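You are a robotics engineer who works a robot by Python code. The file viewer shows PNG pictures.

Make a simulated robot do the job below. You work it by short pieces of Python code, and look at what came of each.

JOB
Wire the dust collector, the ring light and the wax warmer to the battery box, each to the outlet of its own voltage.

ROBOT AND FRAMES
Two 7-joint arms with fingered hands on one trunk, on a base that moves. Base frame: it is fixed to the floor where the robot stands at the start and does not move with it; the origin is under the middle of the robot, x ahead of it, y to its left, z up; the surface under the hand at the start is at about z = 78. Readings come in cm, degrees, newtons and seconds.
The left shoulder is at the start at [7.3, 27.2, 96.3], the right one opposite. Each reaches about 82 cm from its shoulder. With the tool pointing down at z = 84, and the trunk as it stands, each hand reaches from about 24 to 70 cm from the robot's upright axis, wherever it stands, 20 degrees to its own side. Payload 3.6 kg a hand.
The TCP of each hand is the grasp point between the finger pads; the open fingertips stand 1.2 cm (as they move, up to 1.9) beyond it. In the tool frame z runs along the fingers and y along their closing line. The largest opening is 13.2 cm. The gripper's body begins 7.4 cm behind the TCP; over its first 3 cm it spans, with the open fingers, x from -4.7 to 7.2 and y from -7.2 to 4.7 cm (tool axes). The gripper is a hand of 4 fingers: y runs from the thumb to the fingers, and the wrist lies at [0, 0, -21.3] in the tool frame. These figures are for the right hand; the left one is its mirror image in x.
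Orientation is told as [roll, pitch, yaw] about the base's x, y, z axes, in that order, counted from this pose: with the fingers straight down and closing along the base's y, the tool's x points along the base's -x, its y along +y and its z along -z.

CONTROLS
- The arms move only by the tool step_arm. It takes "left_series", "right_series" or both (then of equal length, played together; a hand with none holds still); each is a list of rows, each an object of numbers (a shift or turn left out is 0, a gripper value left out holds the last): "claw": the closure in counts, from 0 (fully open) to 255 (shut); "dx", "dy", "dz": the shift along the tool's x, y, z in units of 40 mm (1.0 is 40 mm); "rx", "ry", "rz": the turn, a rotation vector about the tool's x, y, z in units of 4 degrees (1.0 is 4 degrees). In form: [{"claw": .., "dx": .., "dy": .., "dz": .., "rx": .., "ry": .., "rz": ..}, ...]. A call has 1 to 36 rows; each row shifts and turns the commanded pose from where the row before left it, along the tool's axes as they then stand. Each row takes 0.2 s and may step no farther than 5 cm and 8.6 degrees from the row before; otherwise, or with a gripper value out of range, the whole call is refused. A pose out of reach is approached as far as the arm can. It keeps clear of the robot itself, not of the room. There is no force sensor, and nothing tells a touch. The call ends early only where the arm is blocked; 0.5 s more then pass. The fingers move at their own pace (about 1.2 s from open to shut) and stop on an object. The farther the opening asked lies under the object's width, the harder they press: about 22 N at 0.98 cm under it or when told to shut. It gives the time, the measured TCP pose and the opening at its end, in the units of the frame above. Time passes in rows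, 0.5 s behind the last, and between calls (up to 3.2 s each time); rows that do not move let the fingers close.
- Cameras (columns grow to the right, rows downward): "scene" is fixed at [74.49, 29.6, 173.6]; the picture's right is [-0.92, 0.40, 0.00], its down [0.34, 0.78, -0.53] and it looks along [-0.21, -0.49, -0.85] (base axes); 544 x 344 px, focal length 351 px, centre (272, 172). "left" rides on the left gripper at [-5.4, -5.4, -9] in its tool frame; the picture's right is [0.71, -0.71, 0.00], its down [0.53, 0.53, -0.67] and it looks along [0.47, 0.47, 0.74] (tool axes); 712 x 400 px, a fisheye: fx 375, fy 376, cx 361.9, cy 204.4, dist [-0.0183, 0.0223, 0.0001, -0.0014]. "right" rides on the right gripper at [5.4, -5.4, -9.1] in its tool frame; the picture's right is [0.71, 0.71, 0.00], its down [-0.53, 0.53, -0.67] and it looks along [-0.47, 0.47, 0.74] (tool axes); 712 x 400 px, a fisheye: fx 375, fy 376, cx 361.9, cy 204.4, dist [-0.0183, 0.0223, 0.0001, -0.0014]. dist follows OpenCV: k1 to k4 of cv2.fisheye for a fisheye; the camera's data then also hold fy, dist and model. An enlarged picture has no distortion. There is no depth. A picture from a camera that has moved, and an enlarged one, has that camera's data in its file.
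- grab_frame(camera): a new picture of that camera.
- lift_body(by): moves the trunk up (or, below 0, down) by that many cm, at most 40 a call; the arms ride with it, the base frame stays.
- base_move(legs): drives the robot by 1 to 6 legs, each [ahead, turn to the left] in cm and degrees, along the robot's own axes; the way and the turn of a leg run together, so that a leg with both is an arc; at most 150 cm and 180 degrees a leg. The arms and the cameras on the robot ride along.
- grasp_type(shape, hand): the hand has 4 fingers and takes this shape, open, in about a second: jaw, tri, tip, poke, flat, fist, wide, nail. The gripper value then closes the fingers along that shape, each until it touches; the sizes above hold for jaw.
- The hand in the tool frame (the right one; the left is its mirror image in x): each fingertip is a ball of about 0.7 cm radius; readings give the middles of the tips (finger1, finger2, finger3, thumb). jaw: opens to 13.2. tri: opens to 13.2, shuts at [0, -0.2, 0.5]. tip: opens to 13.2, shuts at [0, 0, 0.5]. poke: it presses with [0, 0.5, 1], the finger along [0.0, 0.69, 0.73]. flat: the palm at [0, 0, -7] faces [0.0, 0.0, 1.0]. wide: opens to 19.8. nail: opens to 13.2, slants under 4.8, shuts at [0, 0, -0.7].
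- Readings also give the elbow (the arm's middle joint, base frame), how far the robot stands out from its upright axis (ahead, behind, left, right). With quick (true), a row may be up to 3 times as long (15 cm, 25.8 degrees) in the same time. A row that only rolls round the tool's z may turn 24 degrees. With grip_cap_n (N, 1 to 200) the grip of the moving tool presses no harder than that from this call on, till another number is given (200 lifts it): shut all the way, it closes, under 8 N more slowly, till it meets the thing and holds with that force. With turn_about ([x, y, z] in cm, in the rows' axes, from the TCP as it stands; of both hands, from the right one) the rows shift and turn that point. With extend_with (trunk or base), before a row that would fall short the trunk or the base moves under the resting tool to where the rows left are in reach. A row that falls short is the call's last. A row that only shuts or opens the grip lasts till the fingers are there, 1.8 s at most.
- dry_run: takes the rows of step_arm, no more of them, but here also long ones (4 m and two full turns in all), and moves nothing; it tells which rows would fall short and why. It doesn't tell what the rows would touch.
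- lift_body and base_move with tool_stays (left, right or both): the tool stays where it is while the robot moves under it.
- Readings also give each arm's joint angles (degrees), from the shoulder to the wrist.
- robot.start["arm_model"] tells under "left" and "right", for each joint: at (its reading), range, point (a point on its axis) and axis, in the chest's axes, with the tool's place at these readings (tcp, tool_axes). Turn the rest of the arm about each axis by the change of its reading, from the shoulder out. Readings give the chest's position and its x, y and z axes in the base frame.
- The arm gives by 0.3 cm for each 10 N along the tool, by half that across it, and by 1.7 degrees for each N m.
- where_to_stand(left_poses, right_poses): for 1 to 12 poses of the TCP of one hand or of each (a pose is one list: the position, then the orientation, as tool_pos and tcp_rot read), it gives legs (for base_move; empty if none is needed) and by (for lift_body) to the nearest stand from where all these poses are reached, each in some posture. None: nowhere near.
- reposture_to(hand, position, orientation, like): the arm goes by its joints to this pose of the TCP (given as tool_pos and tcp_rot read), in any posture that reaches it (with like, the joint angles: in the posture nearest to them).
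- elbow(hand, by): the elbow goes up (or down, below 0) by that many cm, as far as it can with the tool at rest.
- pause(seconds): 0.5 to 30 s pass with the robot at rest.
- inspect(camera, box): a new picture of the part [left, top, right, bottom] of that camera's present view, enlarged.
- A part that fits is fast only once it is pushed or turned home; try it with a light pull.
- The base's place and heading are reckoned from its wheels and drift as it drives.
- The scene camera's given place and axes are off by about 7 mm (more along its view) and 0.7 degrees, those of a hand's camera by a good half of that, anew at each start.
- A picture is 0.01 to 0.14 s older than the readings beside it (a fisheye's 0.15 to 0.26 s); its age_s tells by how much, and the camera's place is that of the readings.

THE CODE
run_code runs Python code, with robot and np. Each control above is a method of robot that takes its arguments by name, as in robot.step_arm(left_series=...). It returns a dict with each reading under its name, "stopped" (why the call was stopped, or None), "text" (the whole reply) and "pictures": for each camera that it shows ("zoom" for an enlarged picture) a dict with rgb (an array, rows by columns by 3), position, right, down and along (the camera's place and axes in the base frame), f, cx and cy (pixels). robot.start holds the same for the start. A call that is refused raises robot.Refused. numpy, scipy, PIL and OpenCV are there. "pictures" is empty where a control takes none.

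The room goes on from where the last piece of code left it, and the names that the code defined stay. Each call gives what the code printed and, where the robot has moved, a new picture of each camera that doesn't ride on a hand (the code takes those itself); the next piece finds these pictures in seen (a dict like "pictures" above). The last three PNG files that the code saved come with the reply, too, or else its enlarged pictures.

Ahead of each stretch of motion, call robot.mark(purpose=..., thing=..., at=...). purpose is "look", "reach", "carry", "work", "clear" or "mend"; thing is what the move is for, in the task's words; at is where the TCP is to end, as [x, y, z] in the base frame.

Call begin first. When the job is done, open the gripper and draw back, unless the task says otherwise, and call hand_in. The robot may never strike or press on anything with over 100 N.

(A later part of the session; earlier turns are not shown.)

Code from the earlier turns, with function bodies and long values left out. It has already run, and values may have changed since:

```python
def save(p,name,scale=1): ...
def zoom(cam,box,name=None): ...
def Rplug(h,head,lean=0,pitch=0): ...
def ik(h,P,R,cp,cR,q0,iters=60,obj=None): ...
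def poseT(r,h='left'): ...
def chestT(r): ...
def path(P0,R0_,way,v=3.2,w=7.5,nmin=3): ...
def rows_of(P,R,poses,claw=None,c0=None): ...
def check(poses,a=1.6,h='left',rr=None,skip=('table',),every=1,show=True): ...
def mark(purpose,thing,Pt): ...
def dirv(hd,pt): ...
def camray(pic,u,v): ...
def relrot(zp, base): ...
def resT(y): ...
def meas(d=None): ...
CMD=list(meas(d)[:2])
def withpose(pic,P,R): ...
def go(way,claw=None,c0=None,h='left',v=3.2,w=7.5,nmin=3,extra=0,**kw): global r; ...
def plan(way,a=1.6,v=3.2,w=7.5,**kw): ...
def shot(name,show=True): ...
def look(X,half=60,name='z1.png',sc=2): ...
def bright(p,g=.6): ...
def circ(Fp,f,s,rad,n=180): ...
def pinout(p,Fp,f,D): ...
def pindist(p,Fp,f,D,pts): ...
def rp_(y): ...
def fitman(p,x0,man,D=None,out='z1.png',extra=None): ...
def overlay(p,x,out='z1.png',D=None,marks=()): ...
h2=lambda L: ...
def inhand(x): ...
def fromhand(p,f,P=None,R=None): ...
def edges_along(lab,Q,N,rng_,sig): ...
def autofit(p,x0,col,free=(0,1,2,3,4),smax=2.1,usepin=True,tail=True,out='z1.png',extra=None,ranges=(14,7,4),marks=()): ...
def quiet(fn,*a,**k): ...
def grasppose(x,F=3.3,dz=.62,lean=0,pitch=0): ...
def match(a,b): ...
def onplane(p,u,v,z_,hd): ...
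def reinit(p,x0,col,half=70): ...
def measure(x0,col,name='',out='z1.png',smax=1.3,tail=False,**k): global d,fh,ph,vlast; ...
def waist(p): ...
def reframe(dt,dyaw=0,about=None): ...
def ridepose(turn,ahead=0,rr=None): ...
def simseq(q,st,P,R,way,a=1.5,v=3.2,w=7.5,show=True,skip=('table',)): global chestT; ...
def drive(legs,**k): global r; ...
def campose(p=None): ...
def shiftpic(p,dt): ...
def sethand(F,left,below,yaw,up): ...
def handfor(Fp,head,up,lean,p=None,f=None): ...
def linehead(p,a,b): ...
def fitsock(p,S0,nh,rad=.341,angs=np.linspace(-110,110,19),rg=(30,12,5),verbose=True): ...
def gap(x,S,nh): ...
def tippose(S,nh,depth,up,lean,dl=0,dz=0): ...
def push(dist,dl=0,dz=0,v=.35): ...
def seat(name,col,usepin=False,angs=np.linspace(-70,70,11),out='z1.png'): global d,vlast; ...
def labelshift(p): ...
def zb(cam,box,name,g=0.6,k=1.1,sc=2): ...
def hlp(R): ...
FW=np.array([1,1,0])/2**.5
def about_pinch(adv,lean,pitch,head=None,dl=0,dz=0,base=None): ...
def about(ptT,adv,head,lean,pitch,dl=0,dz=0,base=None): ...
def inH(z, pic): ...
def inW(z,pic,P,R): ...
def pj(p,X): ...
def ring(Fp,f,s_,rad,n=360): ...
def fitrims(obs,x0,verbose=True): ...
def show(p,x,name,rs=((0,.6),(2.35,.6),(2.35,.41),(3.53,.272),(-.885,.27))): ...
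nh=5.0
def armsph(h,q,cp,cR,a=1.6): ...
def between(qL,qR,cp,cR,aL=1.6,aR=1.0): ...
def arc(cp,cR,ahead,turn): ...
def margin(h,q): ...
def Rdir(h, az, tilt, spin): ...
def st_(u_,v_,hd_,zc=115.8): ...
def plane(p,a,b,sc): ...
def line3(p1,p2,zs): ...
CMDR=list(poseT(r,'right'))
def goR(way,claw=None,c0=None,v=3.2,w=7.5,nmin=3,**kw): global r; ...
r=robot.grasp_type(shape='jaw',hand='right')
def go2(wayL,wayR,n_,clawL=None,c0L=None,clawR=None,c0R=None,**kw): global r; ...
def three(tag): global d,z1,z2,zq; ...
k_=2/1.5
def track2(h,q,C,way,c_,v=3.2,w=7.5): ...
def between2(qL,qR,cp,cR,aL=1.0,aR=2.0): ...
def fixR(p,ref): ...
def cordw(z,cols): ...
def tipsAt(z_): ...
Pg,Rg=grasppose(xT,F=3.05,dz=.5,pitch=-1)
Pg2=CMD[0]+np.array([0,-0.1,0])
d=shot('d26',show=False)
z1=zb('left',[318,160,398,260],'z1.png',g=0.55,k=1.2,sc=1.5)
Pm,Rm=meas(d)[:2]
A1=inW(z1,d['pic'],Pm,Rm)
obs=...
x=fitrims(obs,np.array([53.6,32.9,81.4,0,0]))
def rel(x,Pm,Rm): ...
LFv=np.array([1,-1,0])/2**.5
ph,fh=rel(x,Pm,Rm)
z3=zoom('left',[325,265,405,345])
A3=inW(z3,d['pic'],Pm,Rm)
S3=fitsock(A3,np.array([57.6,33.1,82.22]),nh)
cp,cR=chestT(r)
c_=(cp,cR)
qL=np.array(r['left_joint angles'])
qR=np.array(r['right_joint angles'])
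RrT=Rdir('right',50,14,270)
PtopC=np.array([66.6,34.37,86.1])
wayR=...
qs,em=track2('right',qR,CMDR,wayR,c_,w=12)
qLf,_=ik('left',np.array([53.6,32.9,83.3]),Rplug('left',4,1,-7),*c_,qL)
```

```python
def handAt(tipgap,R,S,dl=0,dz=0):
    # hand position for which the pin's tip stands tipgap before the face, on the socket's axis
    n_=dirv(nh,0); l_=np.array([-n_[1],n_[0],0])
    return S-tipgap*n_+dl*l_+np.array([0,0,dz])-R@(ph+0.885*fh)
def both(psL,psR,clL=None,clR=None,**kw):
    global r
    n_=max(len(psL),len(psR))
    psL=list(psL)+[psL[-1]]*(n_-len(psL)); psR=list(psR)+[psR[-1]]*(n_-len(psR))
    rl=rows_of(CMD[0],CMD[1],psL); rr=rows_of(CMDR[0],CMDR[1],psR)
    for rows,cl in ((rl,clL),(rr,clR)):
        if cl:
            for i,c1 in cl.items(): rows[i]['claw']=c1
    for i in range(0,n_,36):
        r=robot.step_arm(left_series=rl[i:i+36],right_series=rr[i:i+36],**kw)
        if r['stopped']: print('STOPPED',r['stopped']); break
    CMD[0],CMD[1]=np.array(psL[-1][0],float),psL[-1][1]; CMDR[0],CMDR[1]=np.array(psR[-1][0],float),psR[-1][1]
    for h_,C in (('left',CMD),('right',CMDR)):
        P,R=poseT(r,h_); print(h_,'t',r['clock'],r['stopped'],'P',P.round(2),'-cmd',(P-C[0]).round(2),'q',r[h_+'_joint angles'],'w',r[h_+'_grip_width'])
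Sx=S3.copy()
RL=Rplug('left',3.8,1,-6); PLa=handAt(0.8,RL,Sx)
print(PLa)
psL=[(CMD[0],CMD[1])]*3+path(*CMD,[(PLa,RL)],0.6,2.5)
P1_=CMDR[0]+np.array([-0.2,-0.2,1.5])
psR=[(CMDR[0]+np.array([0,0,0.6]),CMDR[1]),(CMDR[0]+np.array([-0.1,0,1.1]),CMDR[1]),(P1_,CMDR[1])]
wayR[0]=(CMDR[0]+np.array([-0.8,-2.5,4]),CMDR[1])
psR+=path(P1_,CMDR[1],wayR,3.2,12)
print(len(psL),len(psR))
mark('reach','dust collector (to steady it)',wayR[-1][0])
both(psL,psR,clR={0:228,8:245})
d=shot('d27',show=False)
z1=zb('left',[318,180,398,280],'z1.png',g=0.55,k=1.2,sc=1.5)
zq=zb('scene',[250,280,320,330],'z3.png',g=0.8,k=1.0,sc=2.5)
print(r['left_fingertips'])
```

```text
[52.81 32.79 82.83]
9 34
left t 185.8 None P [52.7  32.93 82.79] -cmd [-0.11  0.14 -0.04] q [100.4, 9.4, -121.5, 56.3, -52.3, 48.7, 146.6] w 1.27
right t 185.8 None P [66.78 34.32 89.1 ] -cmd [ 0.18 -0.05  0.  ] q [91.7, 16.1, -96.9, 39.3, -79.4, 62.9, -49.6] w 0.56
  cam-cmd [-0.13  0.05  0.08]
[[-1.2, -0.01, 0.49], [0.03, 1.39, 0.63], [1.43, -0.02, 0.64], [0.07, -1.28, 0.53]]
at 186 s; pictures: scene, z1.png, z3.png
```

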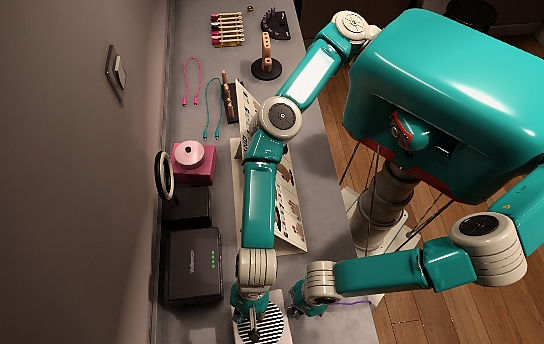

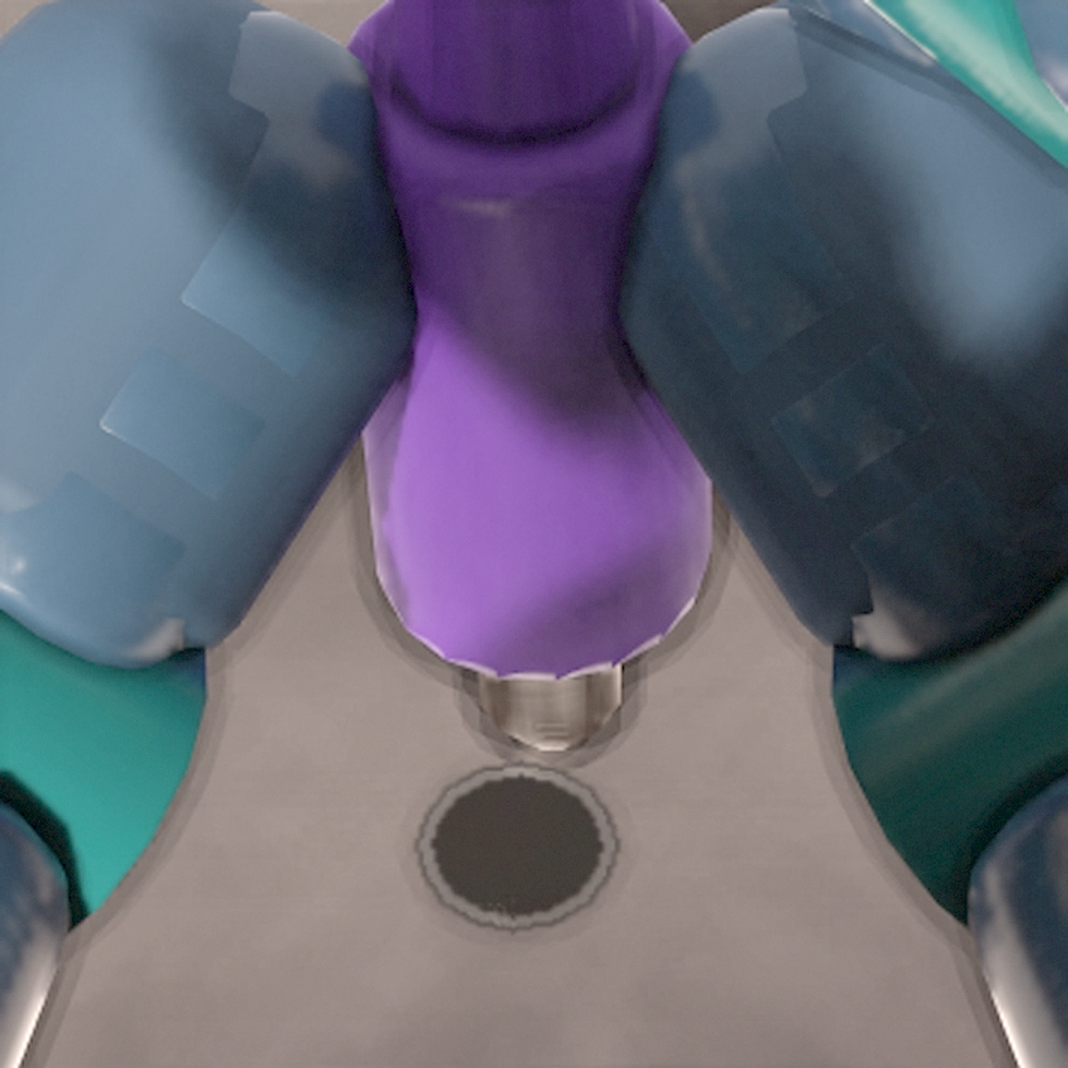

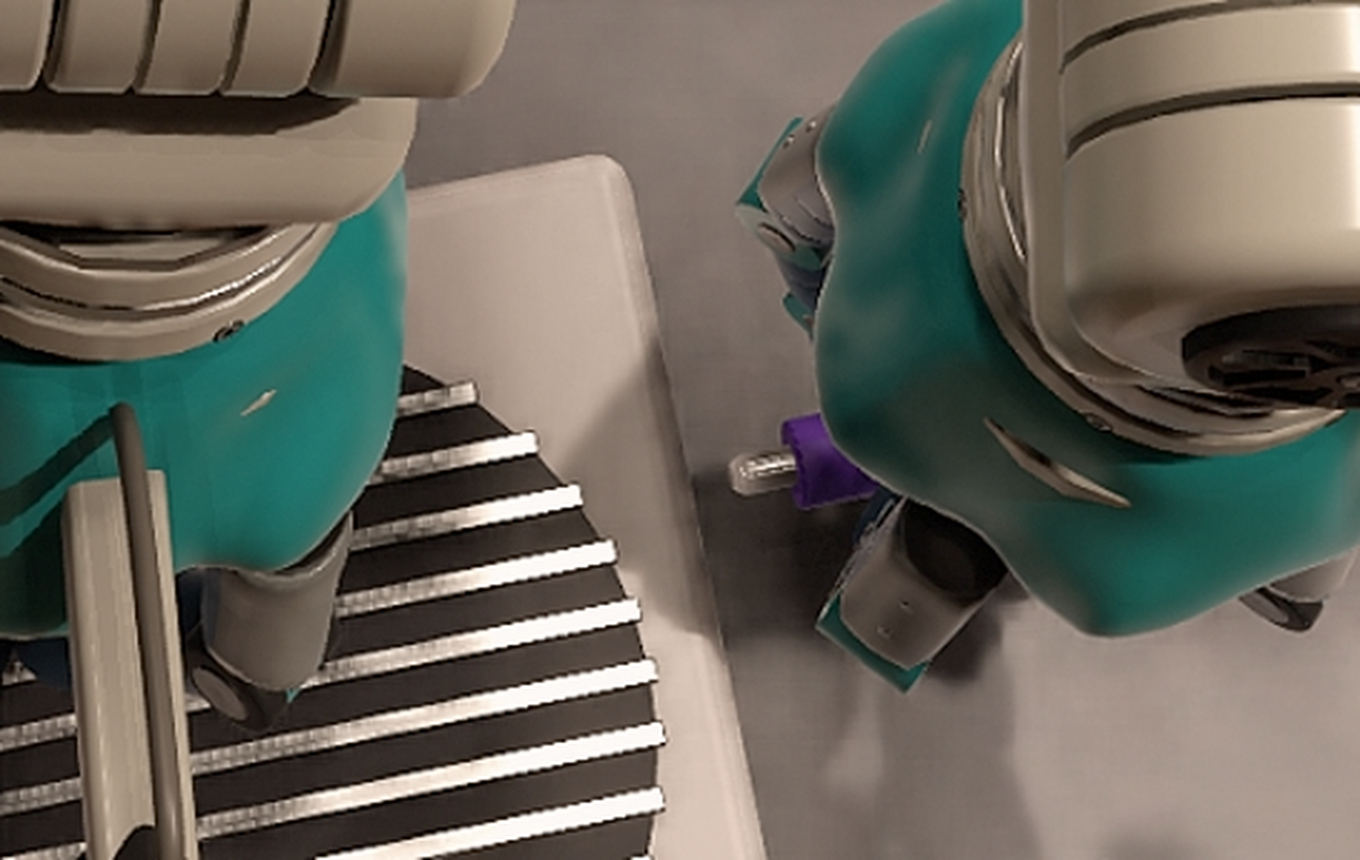

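```python
Pm,Rm=meas(d)[:2]
A1=inW(z1,d['pic'],Pm,Rm)
obs=[(A1,0,0.6,k_*np.array([(378,575),(407,628),(445,659),(498,675),(556,678),(613,666),(663,636),(694,598),(711,545)])),
     (A1,2.35,0.41,k_*np.array([(393,90),(430,127),(505,143),(585,130),(635,95)]))]
x=fitrims(obs,np.array([55.9,33,82.2,5,2]))
ph,fh=rel(x,Pm,Rm)
S3=fitsock(A1,Sx,nh)
def gap2(x,S):
    n_=dirv(nh,0); l_=np.array([-n_[1],n_[0],0]); t_=x[:3]+0.885*dirv(x[3],x[4])-S
    print('tip: before face %.2f left %.2f up %.2f | yaw %.1f pitch(+2) %.1f'%(-t_@n_,t_@l_,t_[2],x[3]-nh,x[4]+2)); return -t_@n_,t_@l_,t_[2]
g_=gap2(x,S3); show(A1,x,'z1.png')
```

```text
[55.64 33.11 82.35  5.5   3.65] [1. 1. 2. 0. 0. 1. 1. 3. 1. 1. 1. 3. 1. 3.]
in hand F 2.91 left 0.07 below 0.89 yaw 1.7 up -2.4
socket [57.6  33.13 82.31] score 0.81
tip: before face 1.06 left 0.16 up 0.09 | yaw 0.5 pitch(+2) 5.6
at 186 s; pictures: z1.png
```

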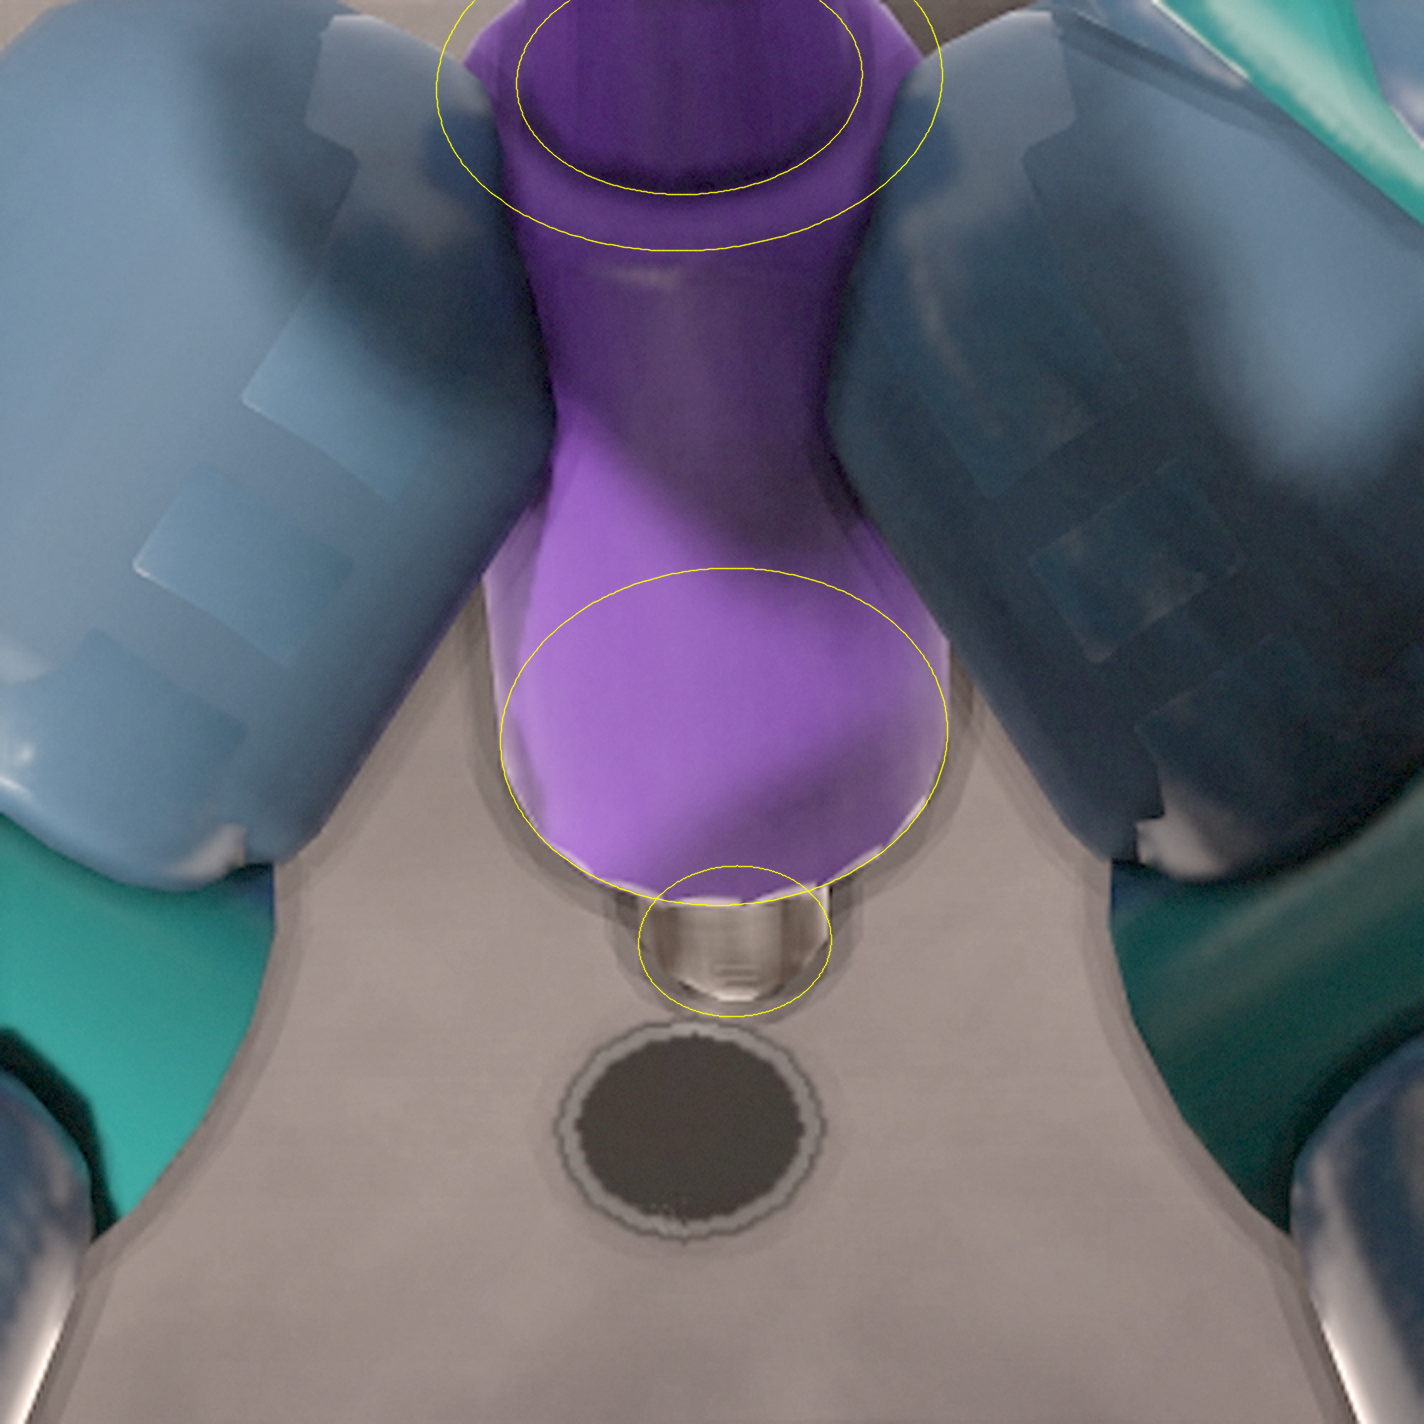

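```python
n_=dirv(nh,0); l_=np.array([-n_[1],n_[0],0]); Zv=np.array([0,0,1.])
P0=CMD[0].copy(); R0_=CMD[1]
pA=P0+0.45*n_-0.2*l_+0.15*Zv
mark('work','dust collector plug',pA+1.3*n_)
go2([(pA,R0_)],[(np.array([CMDR[0][0],CMDR[0][1],86.2]),CMDR[1])],5)
go([(pA+0.5*n_,R0_)],v=0.2)
def two(tag):
    global d,z1,zq
    d=shot(tag,show=False)
    z1=zb('left',[318,170,398,270],'z1.png',g=0.55,k=1.2,sc=1.5)
    zq=zb('scene',[250,280,320,330],'z3.png',g=0.8,k=1.0,sc=2.5)
    print(r['left_fingertips'])
two('d28')
```

```text
left t 188.0 None P [53.19 32.72 82.81] -cmd [-0.08  0.09 -0.17] q [99.7, 8.3, -121.0, 53.7, -51.9, 49.9, 145.6] w 1.27
right t 188.0 None P [66.76 34.37 87.07] -cmd [0.16 0.   0.87] q [89.5, 13.8, -97.0, 35.7, -79.9, 61.4, -51.0] w 0.44
t 189.3 stopped None P [53.73 32.76 82.94] head 3.9 nose-up 6.1 up [-0.11  0.01  0.99] w 1.27 q [99.2, 7.4, -120.7, 51.5, -51.6, 51.0, 144.8] elbow [ 26.1  33.  118.5]
  cmd [53.78 32.67 82.98] read-cmd [[-0.05, 0.09, -0.04], [-0.27, 0.03, 0.17]] rot [ 0.2  -0.14  0.01]
  cam-cmd [-0.08  0.03  0.06]
[[-1.27, -0.04, 0.56], [-0.05, 1.34, 0.63], [1.29, 0.04, 0.54], [0.0, -1.35, 0.54]]
at 189 s; pictures: scene, z1.png, z3.png
```

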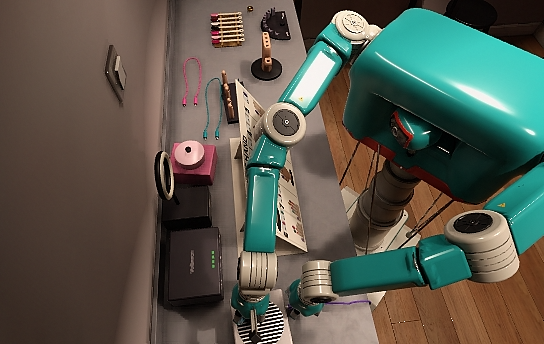

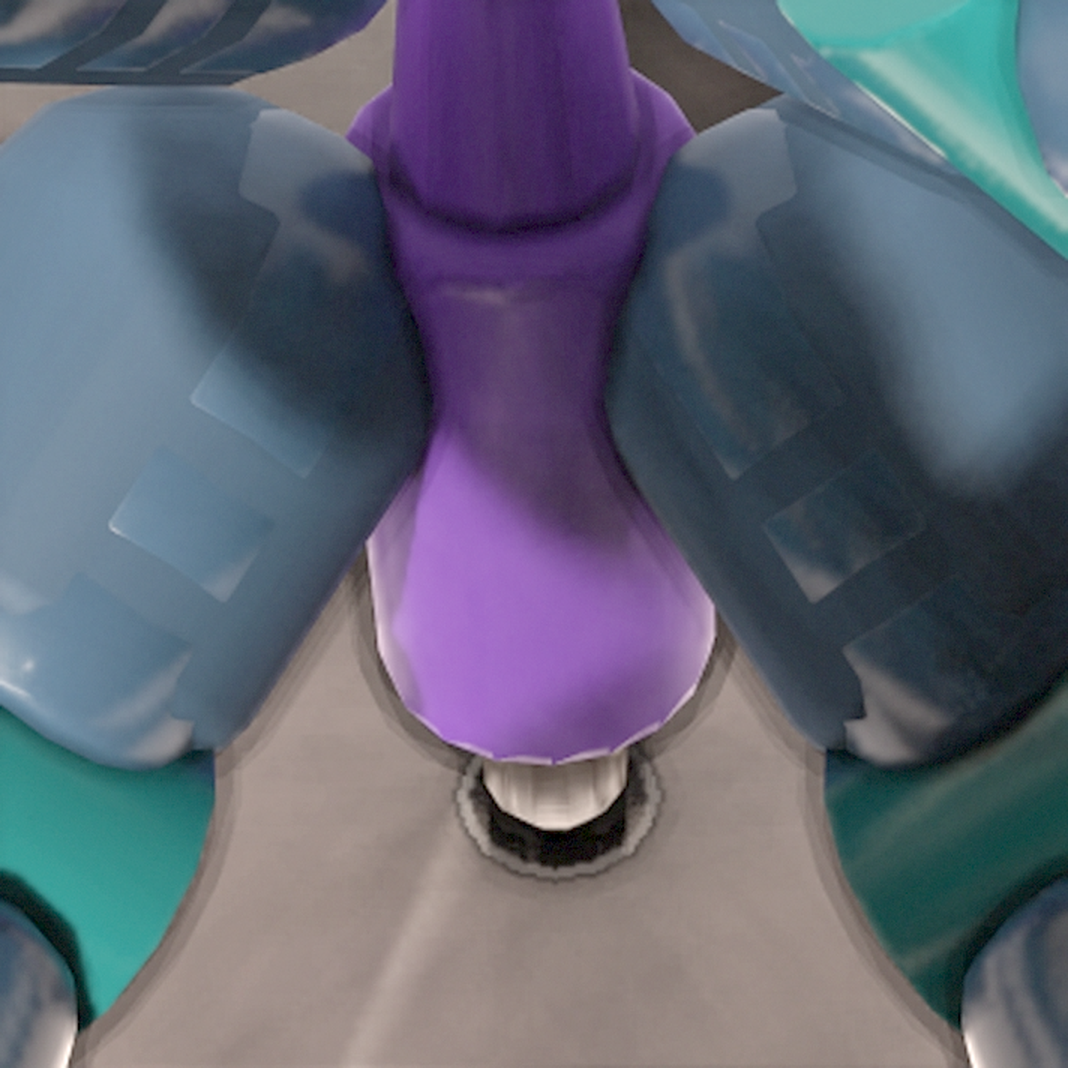

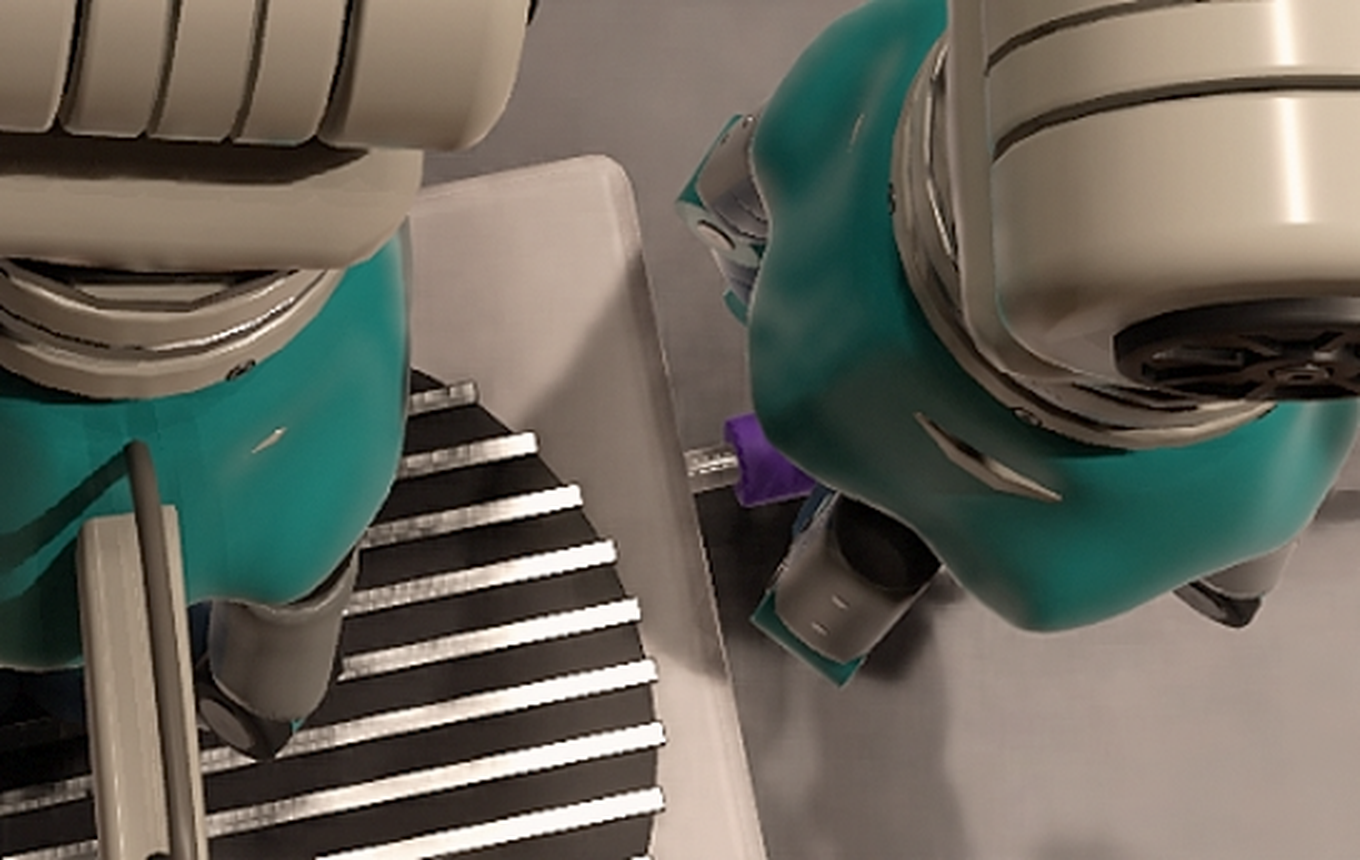

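```python
P0=CMD[0].copy()
go([(P0+0.25*n_+0.1*Zv,R0_),(P0+0.7*n_+0.28*Zv+0.03*l_,R0_)],v=0.15)
two('d29')
```

```text
t 191.3 stopped None P [54.05 32.87 83.09] head 3.8 nose-up 5.6 up [-0.1   0.01  0.99] w 1.27 q [98.6, 6.3, -120.1, 48.5, -51.1, 52.9, 143.3] elbow [ 26.5  32.9 117.9]
  cmd [54.47 32.76 83.26] read-cmd [[-0.42, 0.1, -0.17], [-0.54, -0.03, 0.09]] rot [ 0.23  0.32 -0.1 ]
  cam-cmd [-0.42 -0.02 -0.09]
[[-1.27, 0.04, 0.64], [-0.09, 1.34, 0.44], [1.29, 0.04, 0.54], [0.0, -1.35, 0.54]]
at 191 s; pictures: scene, z1.png, z3.png
```

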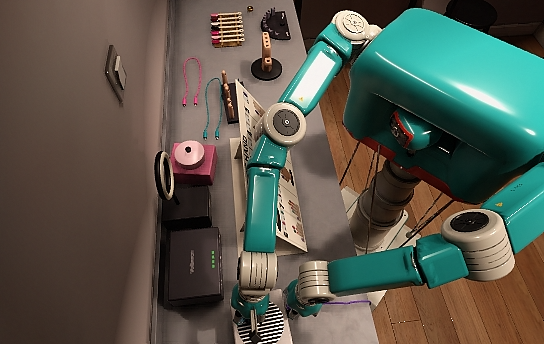

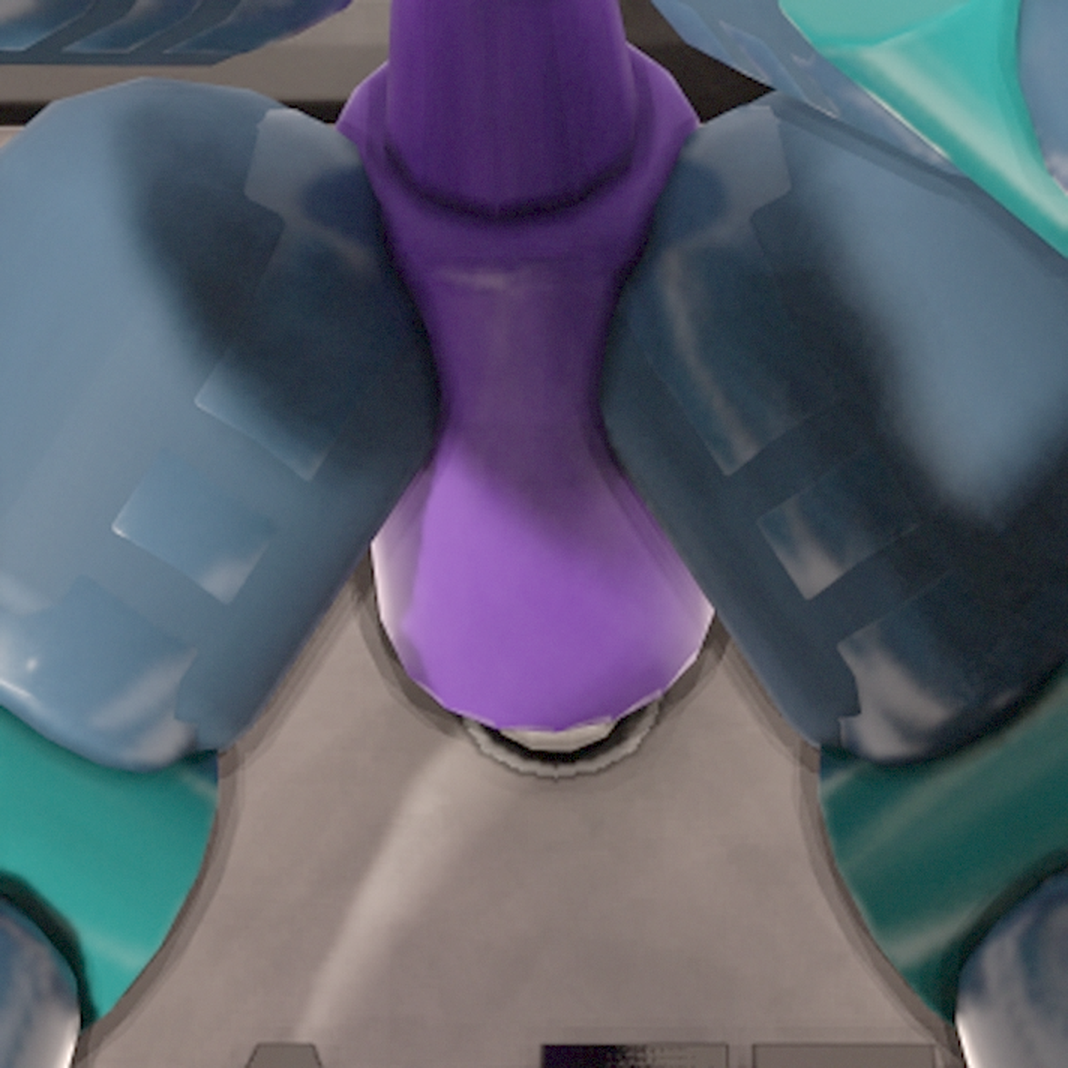

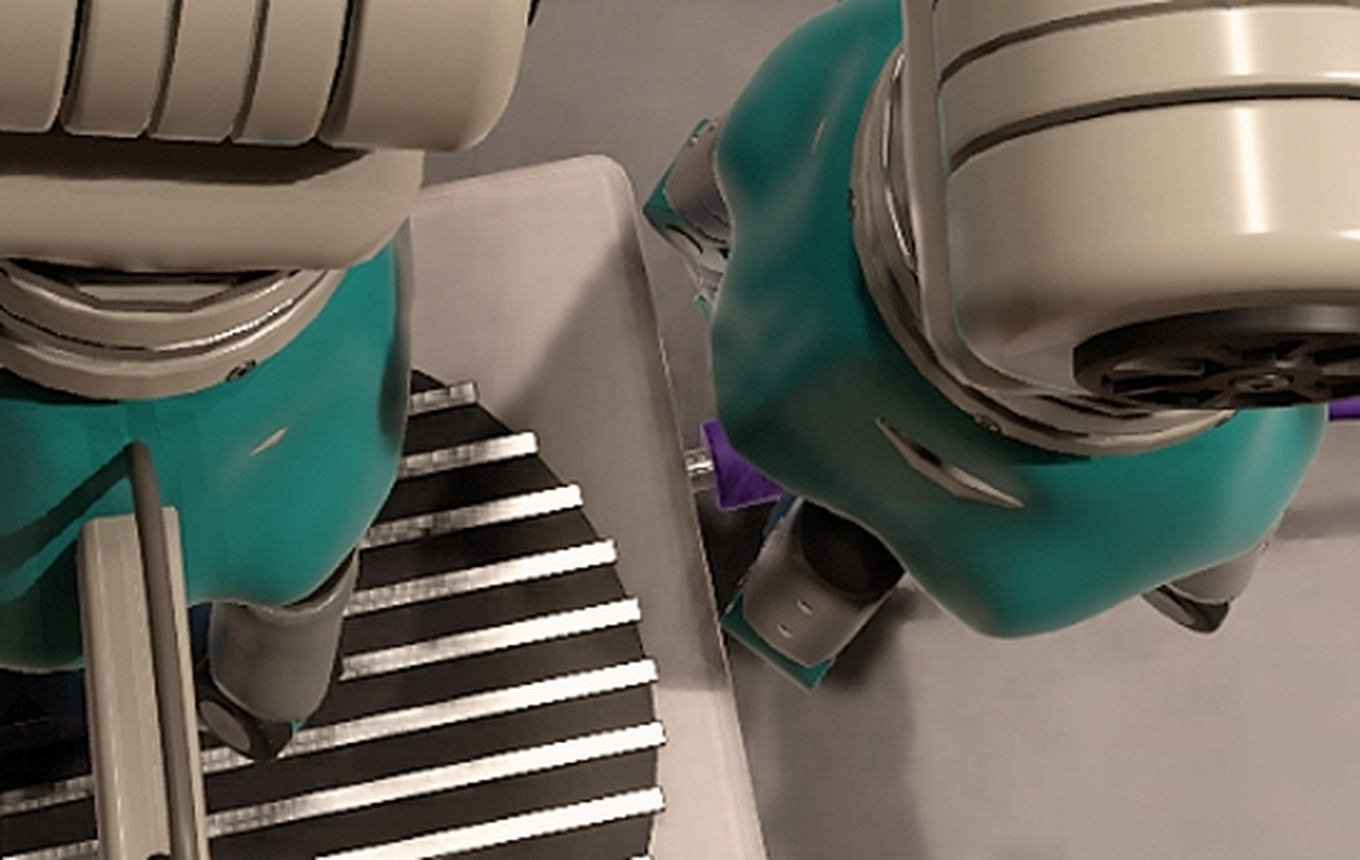

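```python
pinchT=0.95*FW+np.array([0,0,1.0])
wA=about(pinchT,0.4,3.8,1,-10,dz=0.0)
go([wA],v=0.12,w=1.5)
two('d30')
```

```text
t 192.8 stopped None P [54.37 32.83 83.1 ] head 3.9 nose-up 9.4 up [-0.16  0.01  0.99] w 1.28 q [99.4, 8.2, -120.8, 53.2, -52.5, 47.0, 145.7] elbow [ 26.1  33.6 118.3]
  cmd [54.81 32.79 83.19] read-cmd [[-0.44, 0.04, -0.09], [-0.46, -0.08, -0.13]] rot [-0.07  0.59 -0.08]
  cam-cmd [-0.43 -0.06 -0.11]
[[-1.26, -0.04, 0.52], [-0.09, 1.34, 0.44], [1.29, 0.04, 0.54], [0.0, -1.35, 0.54]]
at 193 s; pictures: scene, z1.png, z3.png
```

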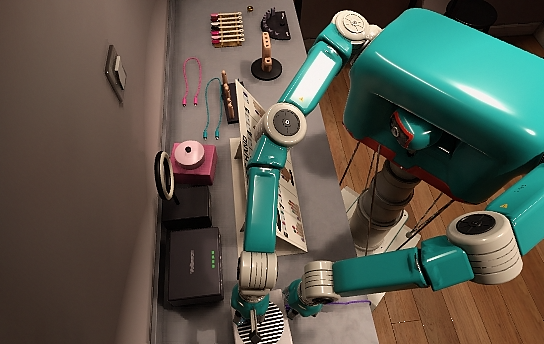

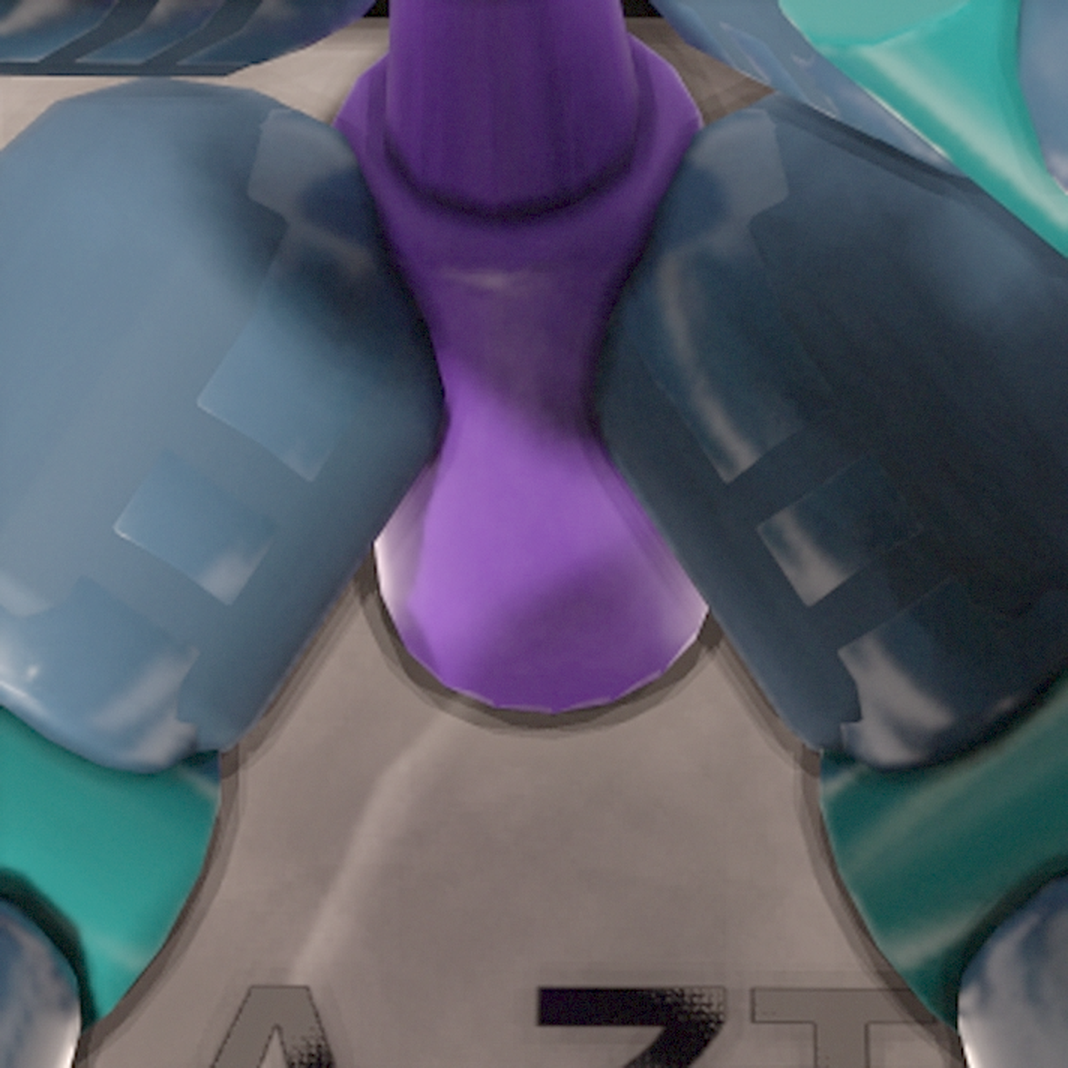

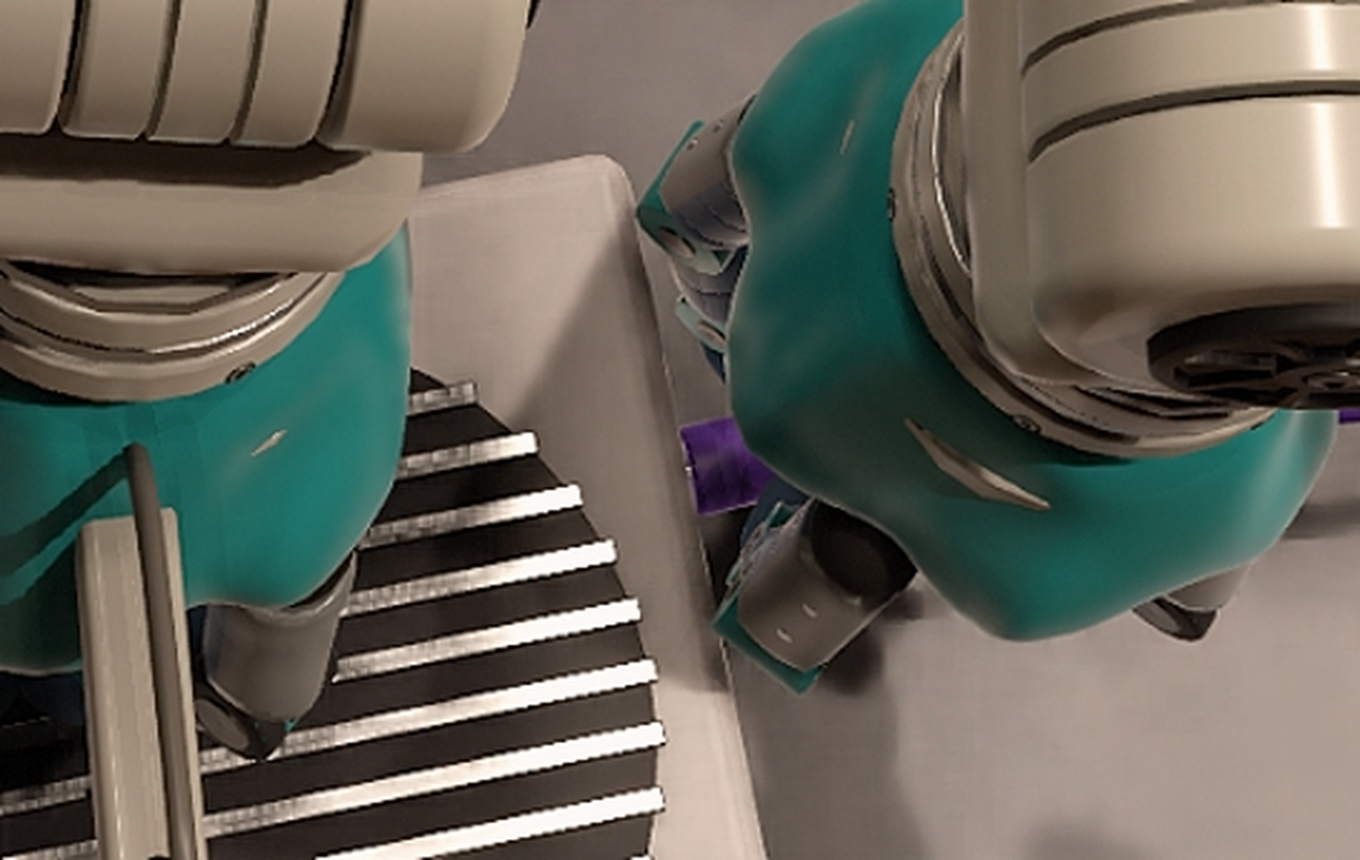

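```python
wA=about(pinchT,0.42,3.8,1,-13.5,dz=0.0)
go([wA],v=0.12,w=1.5)
two('d31')
```

```text
t 194.6 stopped None P [54.62 32.92 82.86] head 4.0 nose-up 12.8 up [-0.22  0.    0.97] w 1.08 q [100.3, 9.7, -122.0, 57.4, -54.2, 41.3, 148.4] elbow [ 25.4  33.7 119. ]
  cmd [55.18 32.82 83.12] read-cmd [[-0.56, 0.09, -0.26], [-0.6, -0.01, -0.13]] rot [-0.04  0.68 -0.04]
  cam-cmd [-0.6   0.1  -0.18]
[[-1.17, -0.01, 0.51], [-0.09, 1.34, 0.44], [1.29, 0.04, 0.54], [-0.01, -1.31, 0.62]]
at 195 s; pictures: scene, z1.png, z3.png
```

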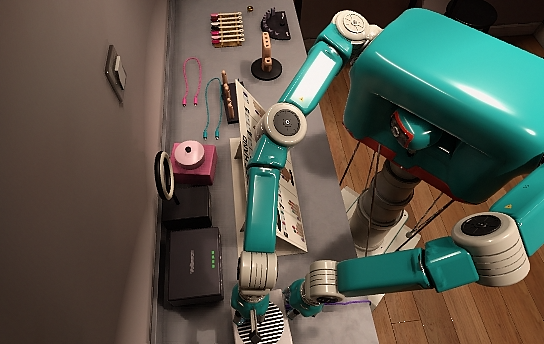

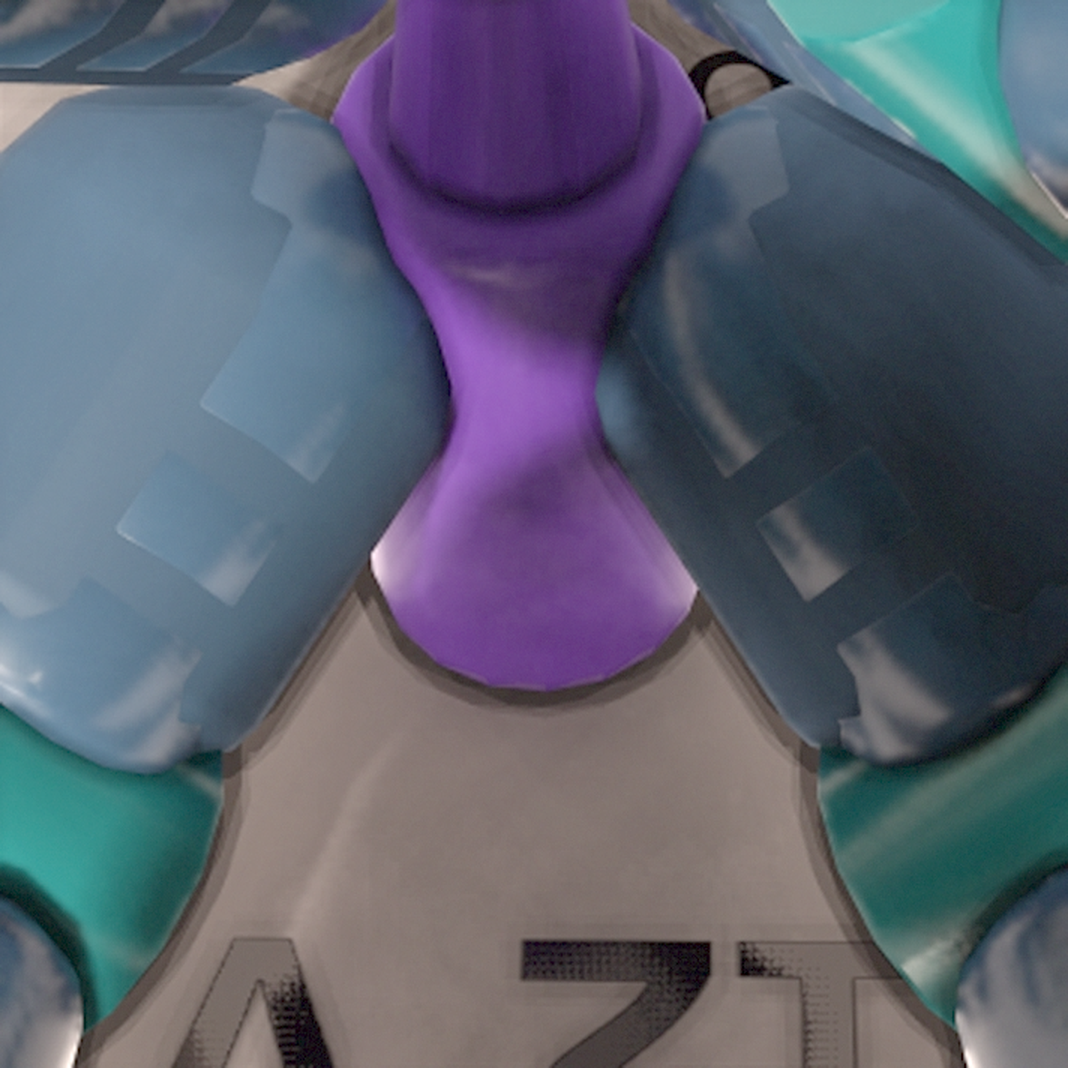

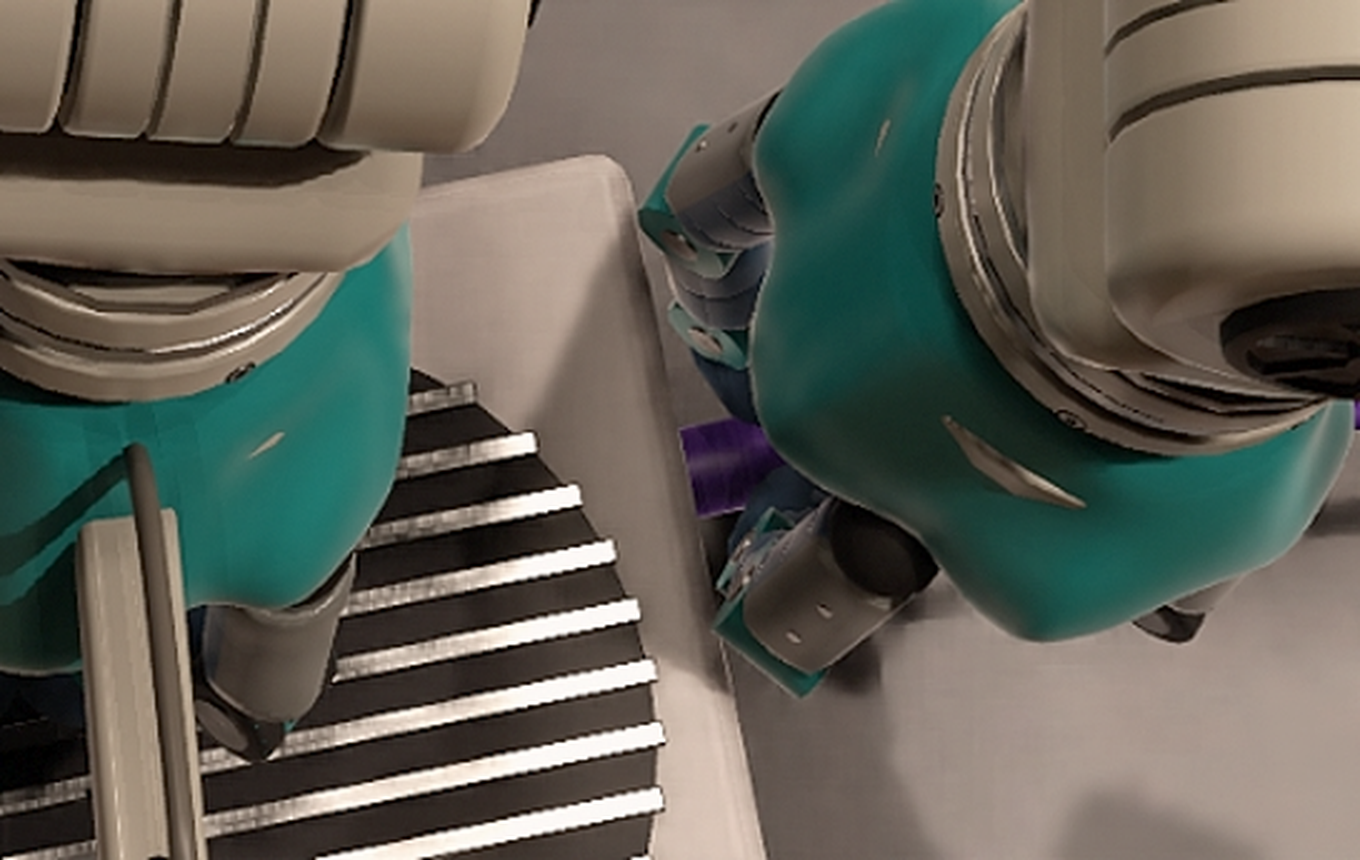

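```python
wA=about(pinchT,0.1,3.8,1,-16.5,dz=0.0)
go([wA],v=0.1,w=1.5,nmin=2)
d=shot('d32',show=False)
z1=zb('left',[318,170,398,270],'z1.png',g=0.55,k=1.2,sc=1.5)
wB=about(pinchT,-0.95,3.8,1,-16.5,dz=-0.15)
go([wB],v=0.3)
d=shot('d33',show=False)
z2=zb('left',[318,170,398,270],'z2.png',g=0.55,k=1.2,sc=1.5)
zq=zb('scene',[250,280,320,330],'z3.png',g=0.8,k=1.0,sc=2.5)
```

```text
t 195.9 stopped None P [54.65 32.93 82.81] head 4.2 nose-up 15.6 up [-0.27 -0.    0.96] w 1.36 q [101.3, 10.8, -123.6, 61.2, -55.9, 36.3, 151.4] elbow [ 25.3  34.5 119.7]
  cmd [55.24 32.83 83.06] read-cmd [[-0.6, 0.1, -0.25], [-0.68, 0.07, -0.18]] rot [-0.03  0.93  0.09]
  cam-cmd [-0.6  -0.09 -0.16]
t 197.1 stopped None P [54.48 32.87 82.9 ] head 4.2 nose-up 16.3 up [-0.28 -0.    0.96] w 1.15 q [102.2, 11.6, -124.4, 63.7, -56.6, 34.0, 153.0] elbow [ 25.3  34.7 120.2]
  cmd [54.3  32.75 82.91] read-cmd [[0.18, 0.13, -0.01], [0.26, 0.14, 0.08]] rot [-0.02  0.11  0.11]
  cam-cmd [0.2  0.05 0.01]
at 197 s; pictures: scene, z1.png, z2.png, z3.png
```

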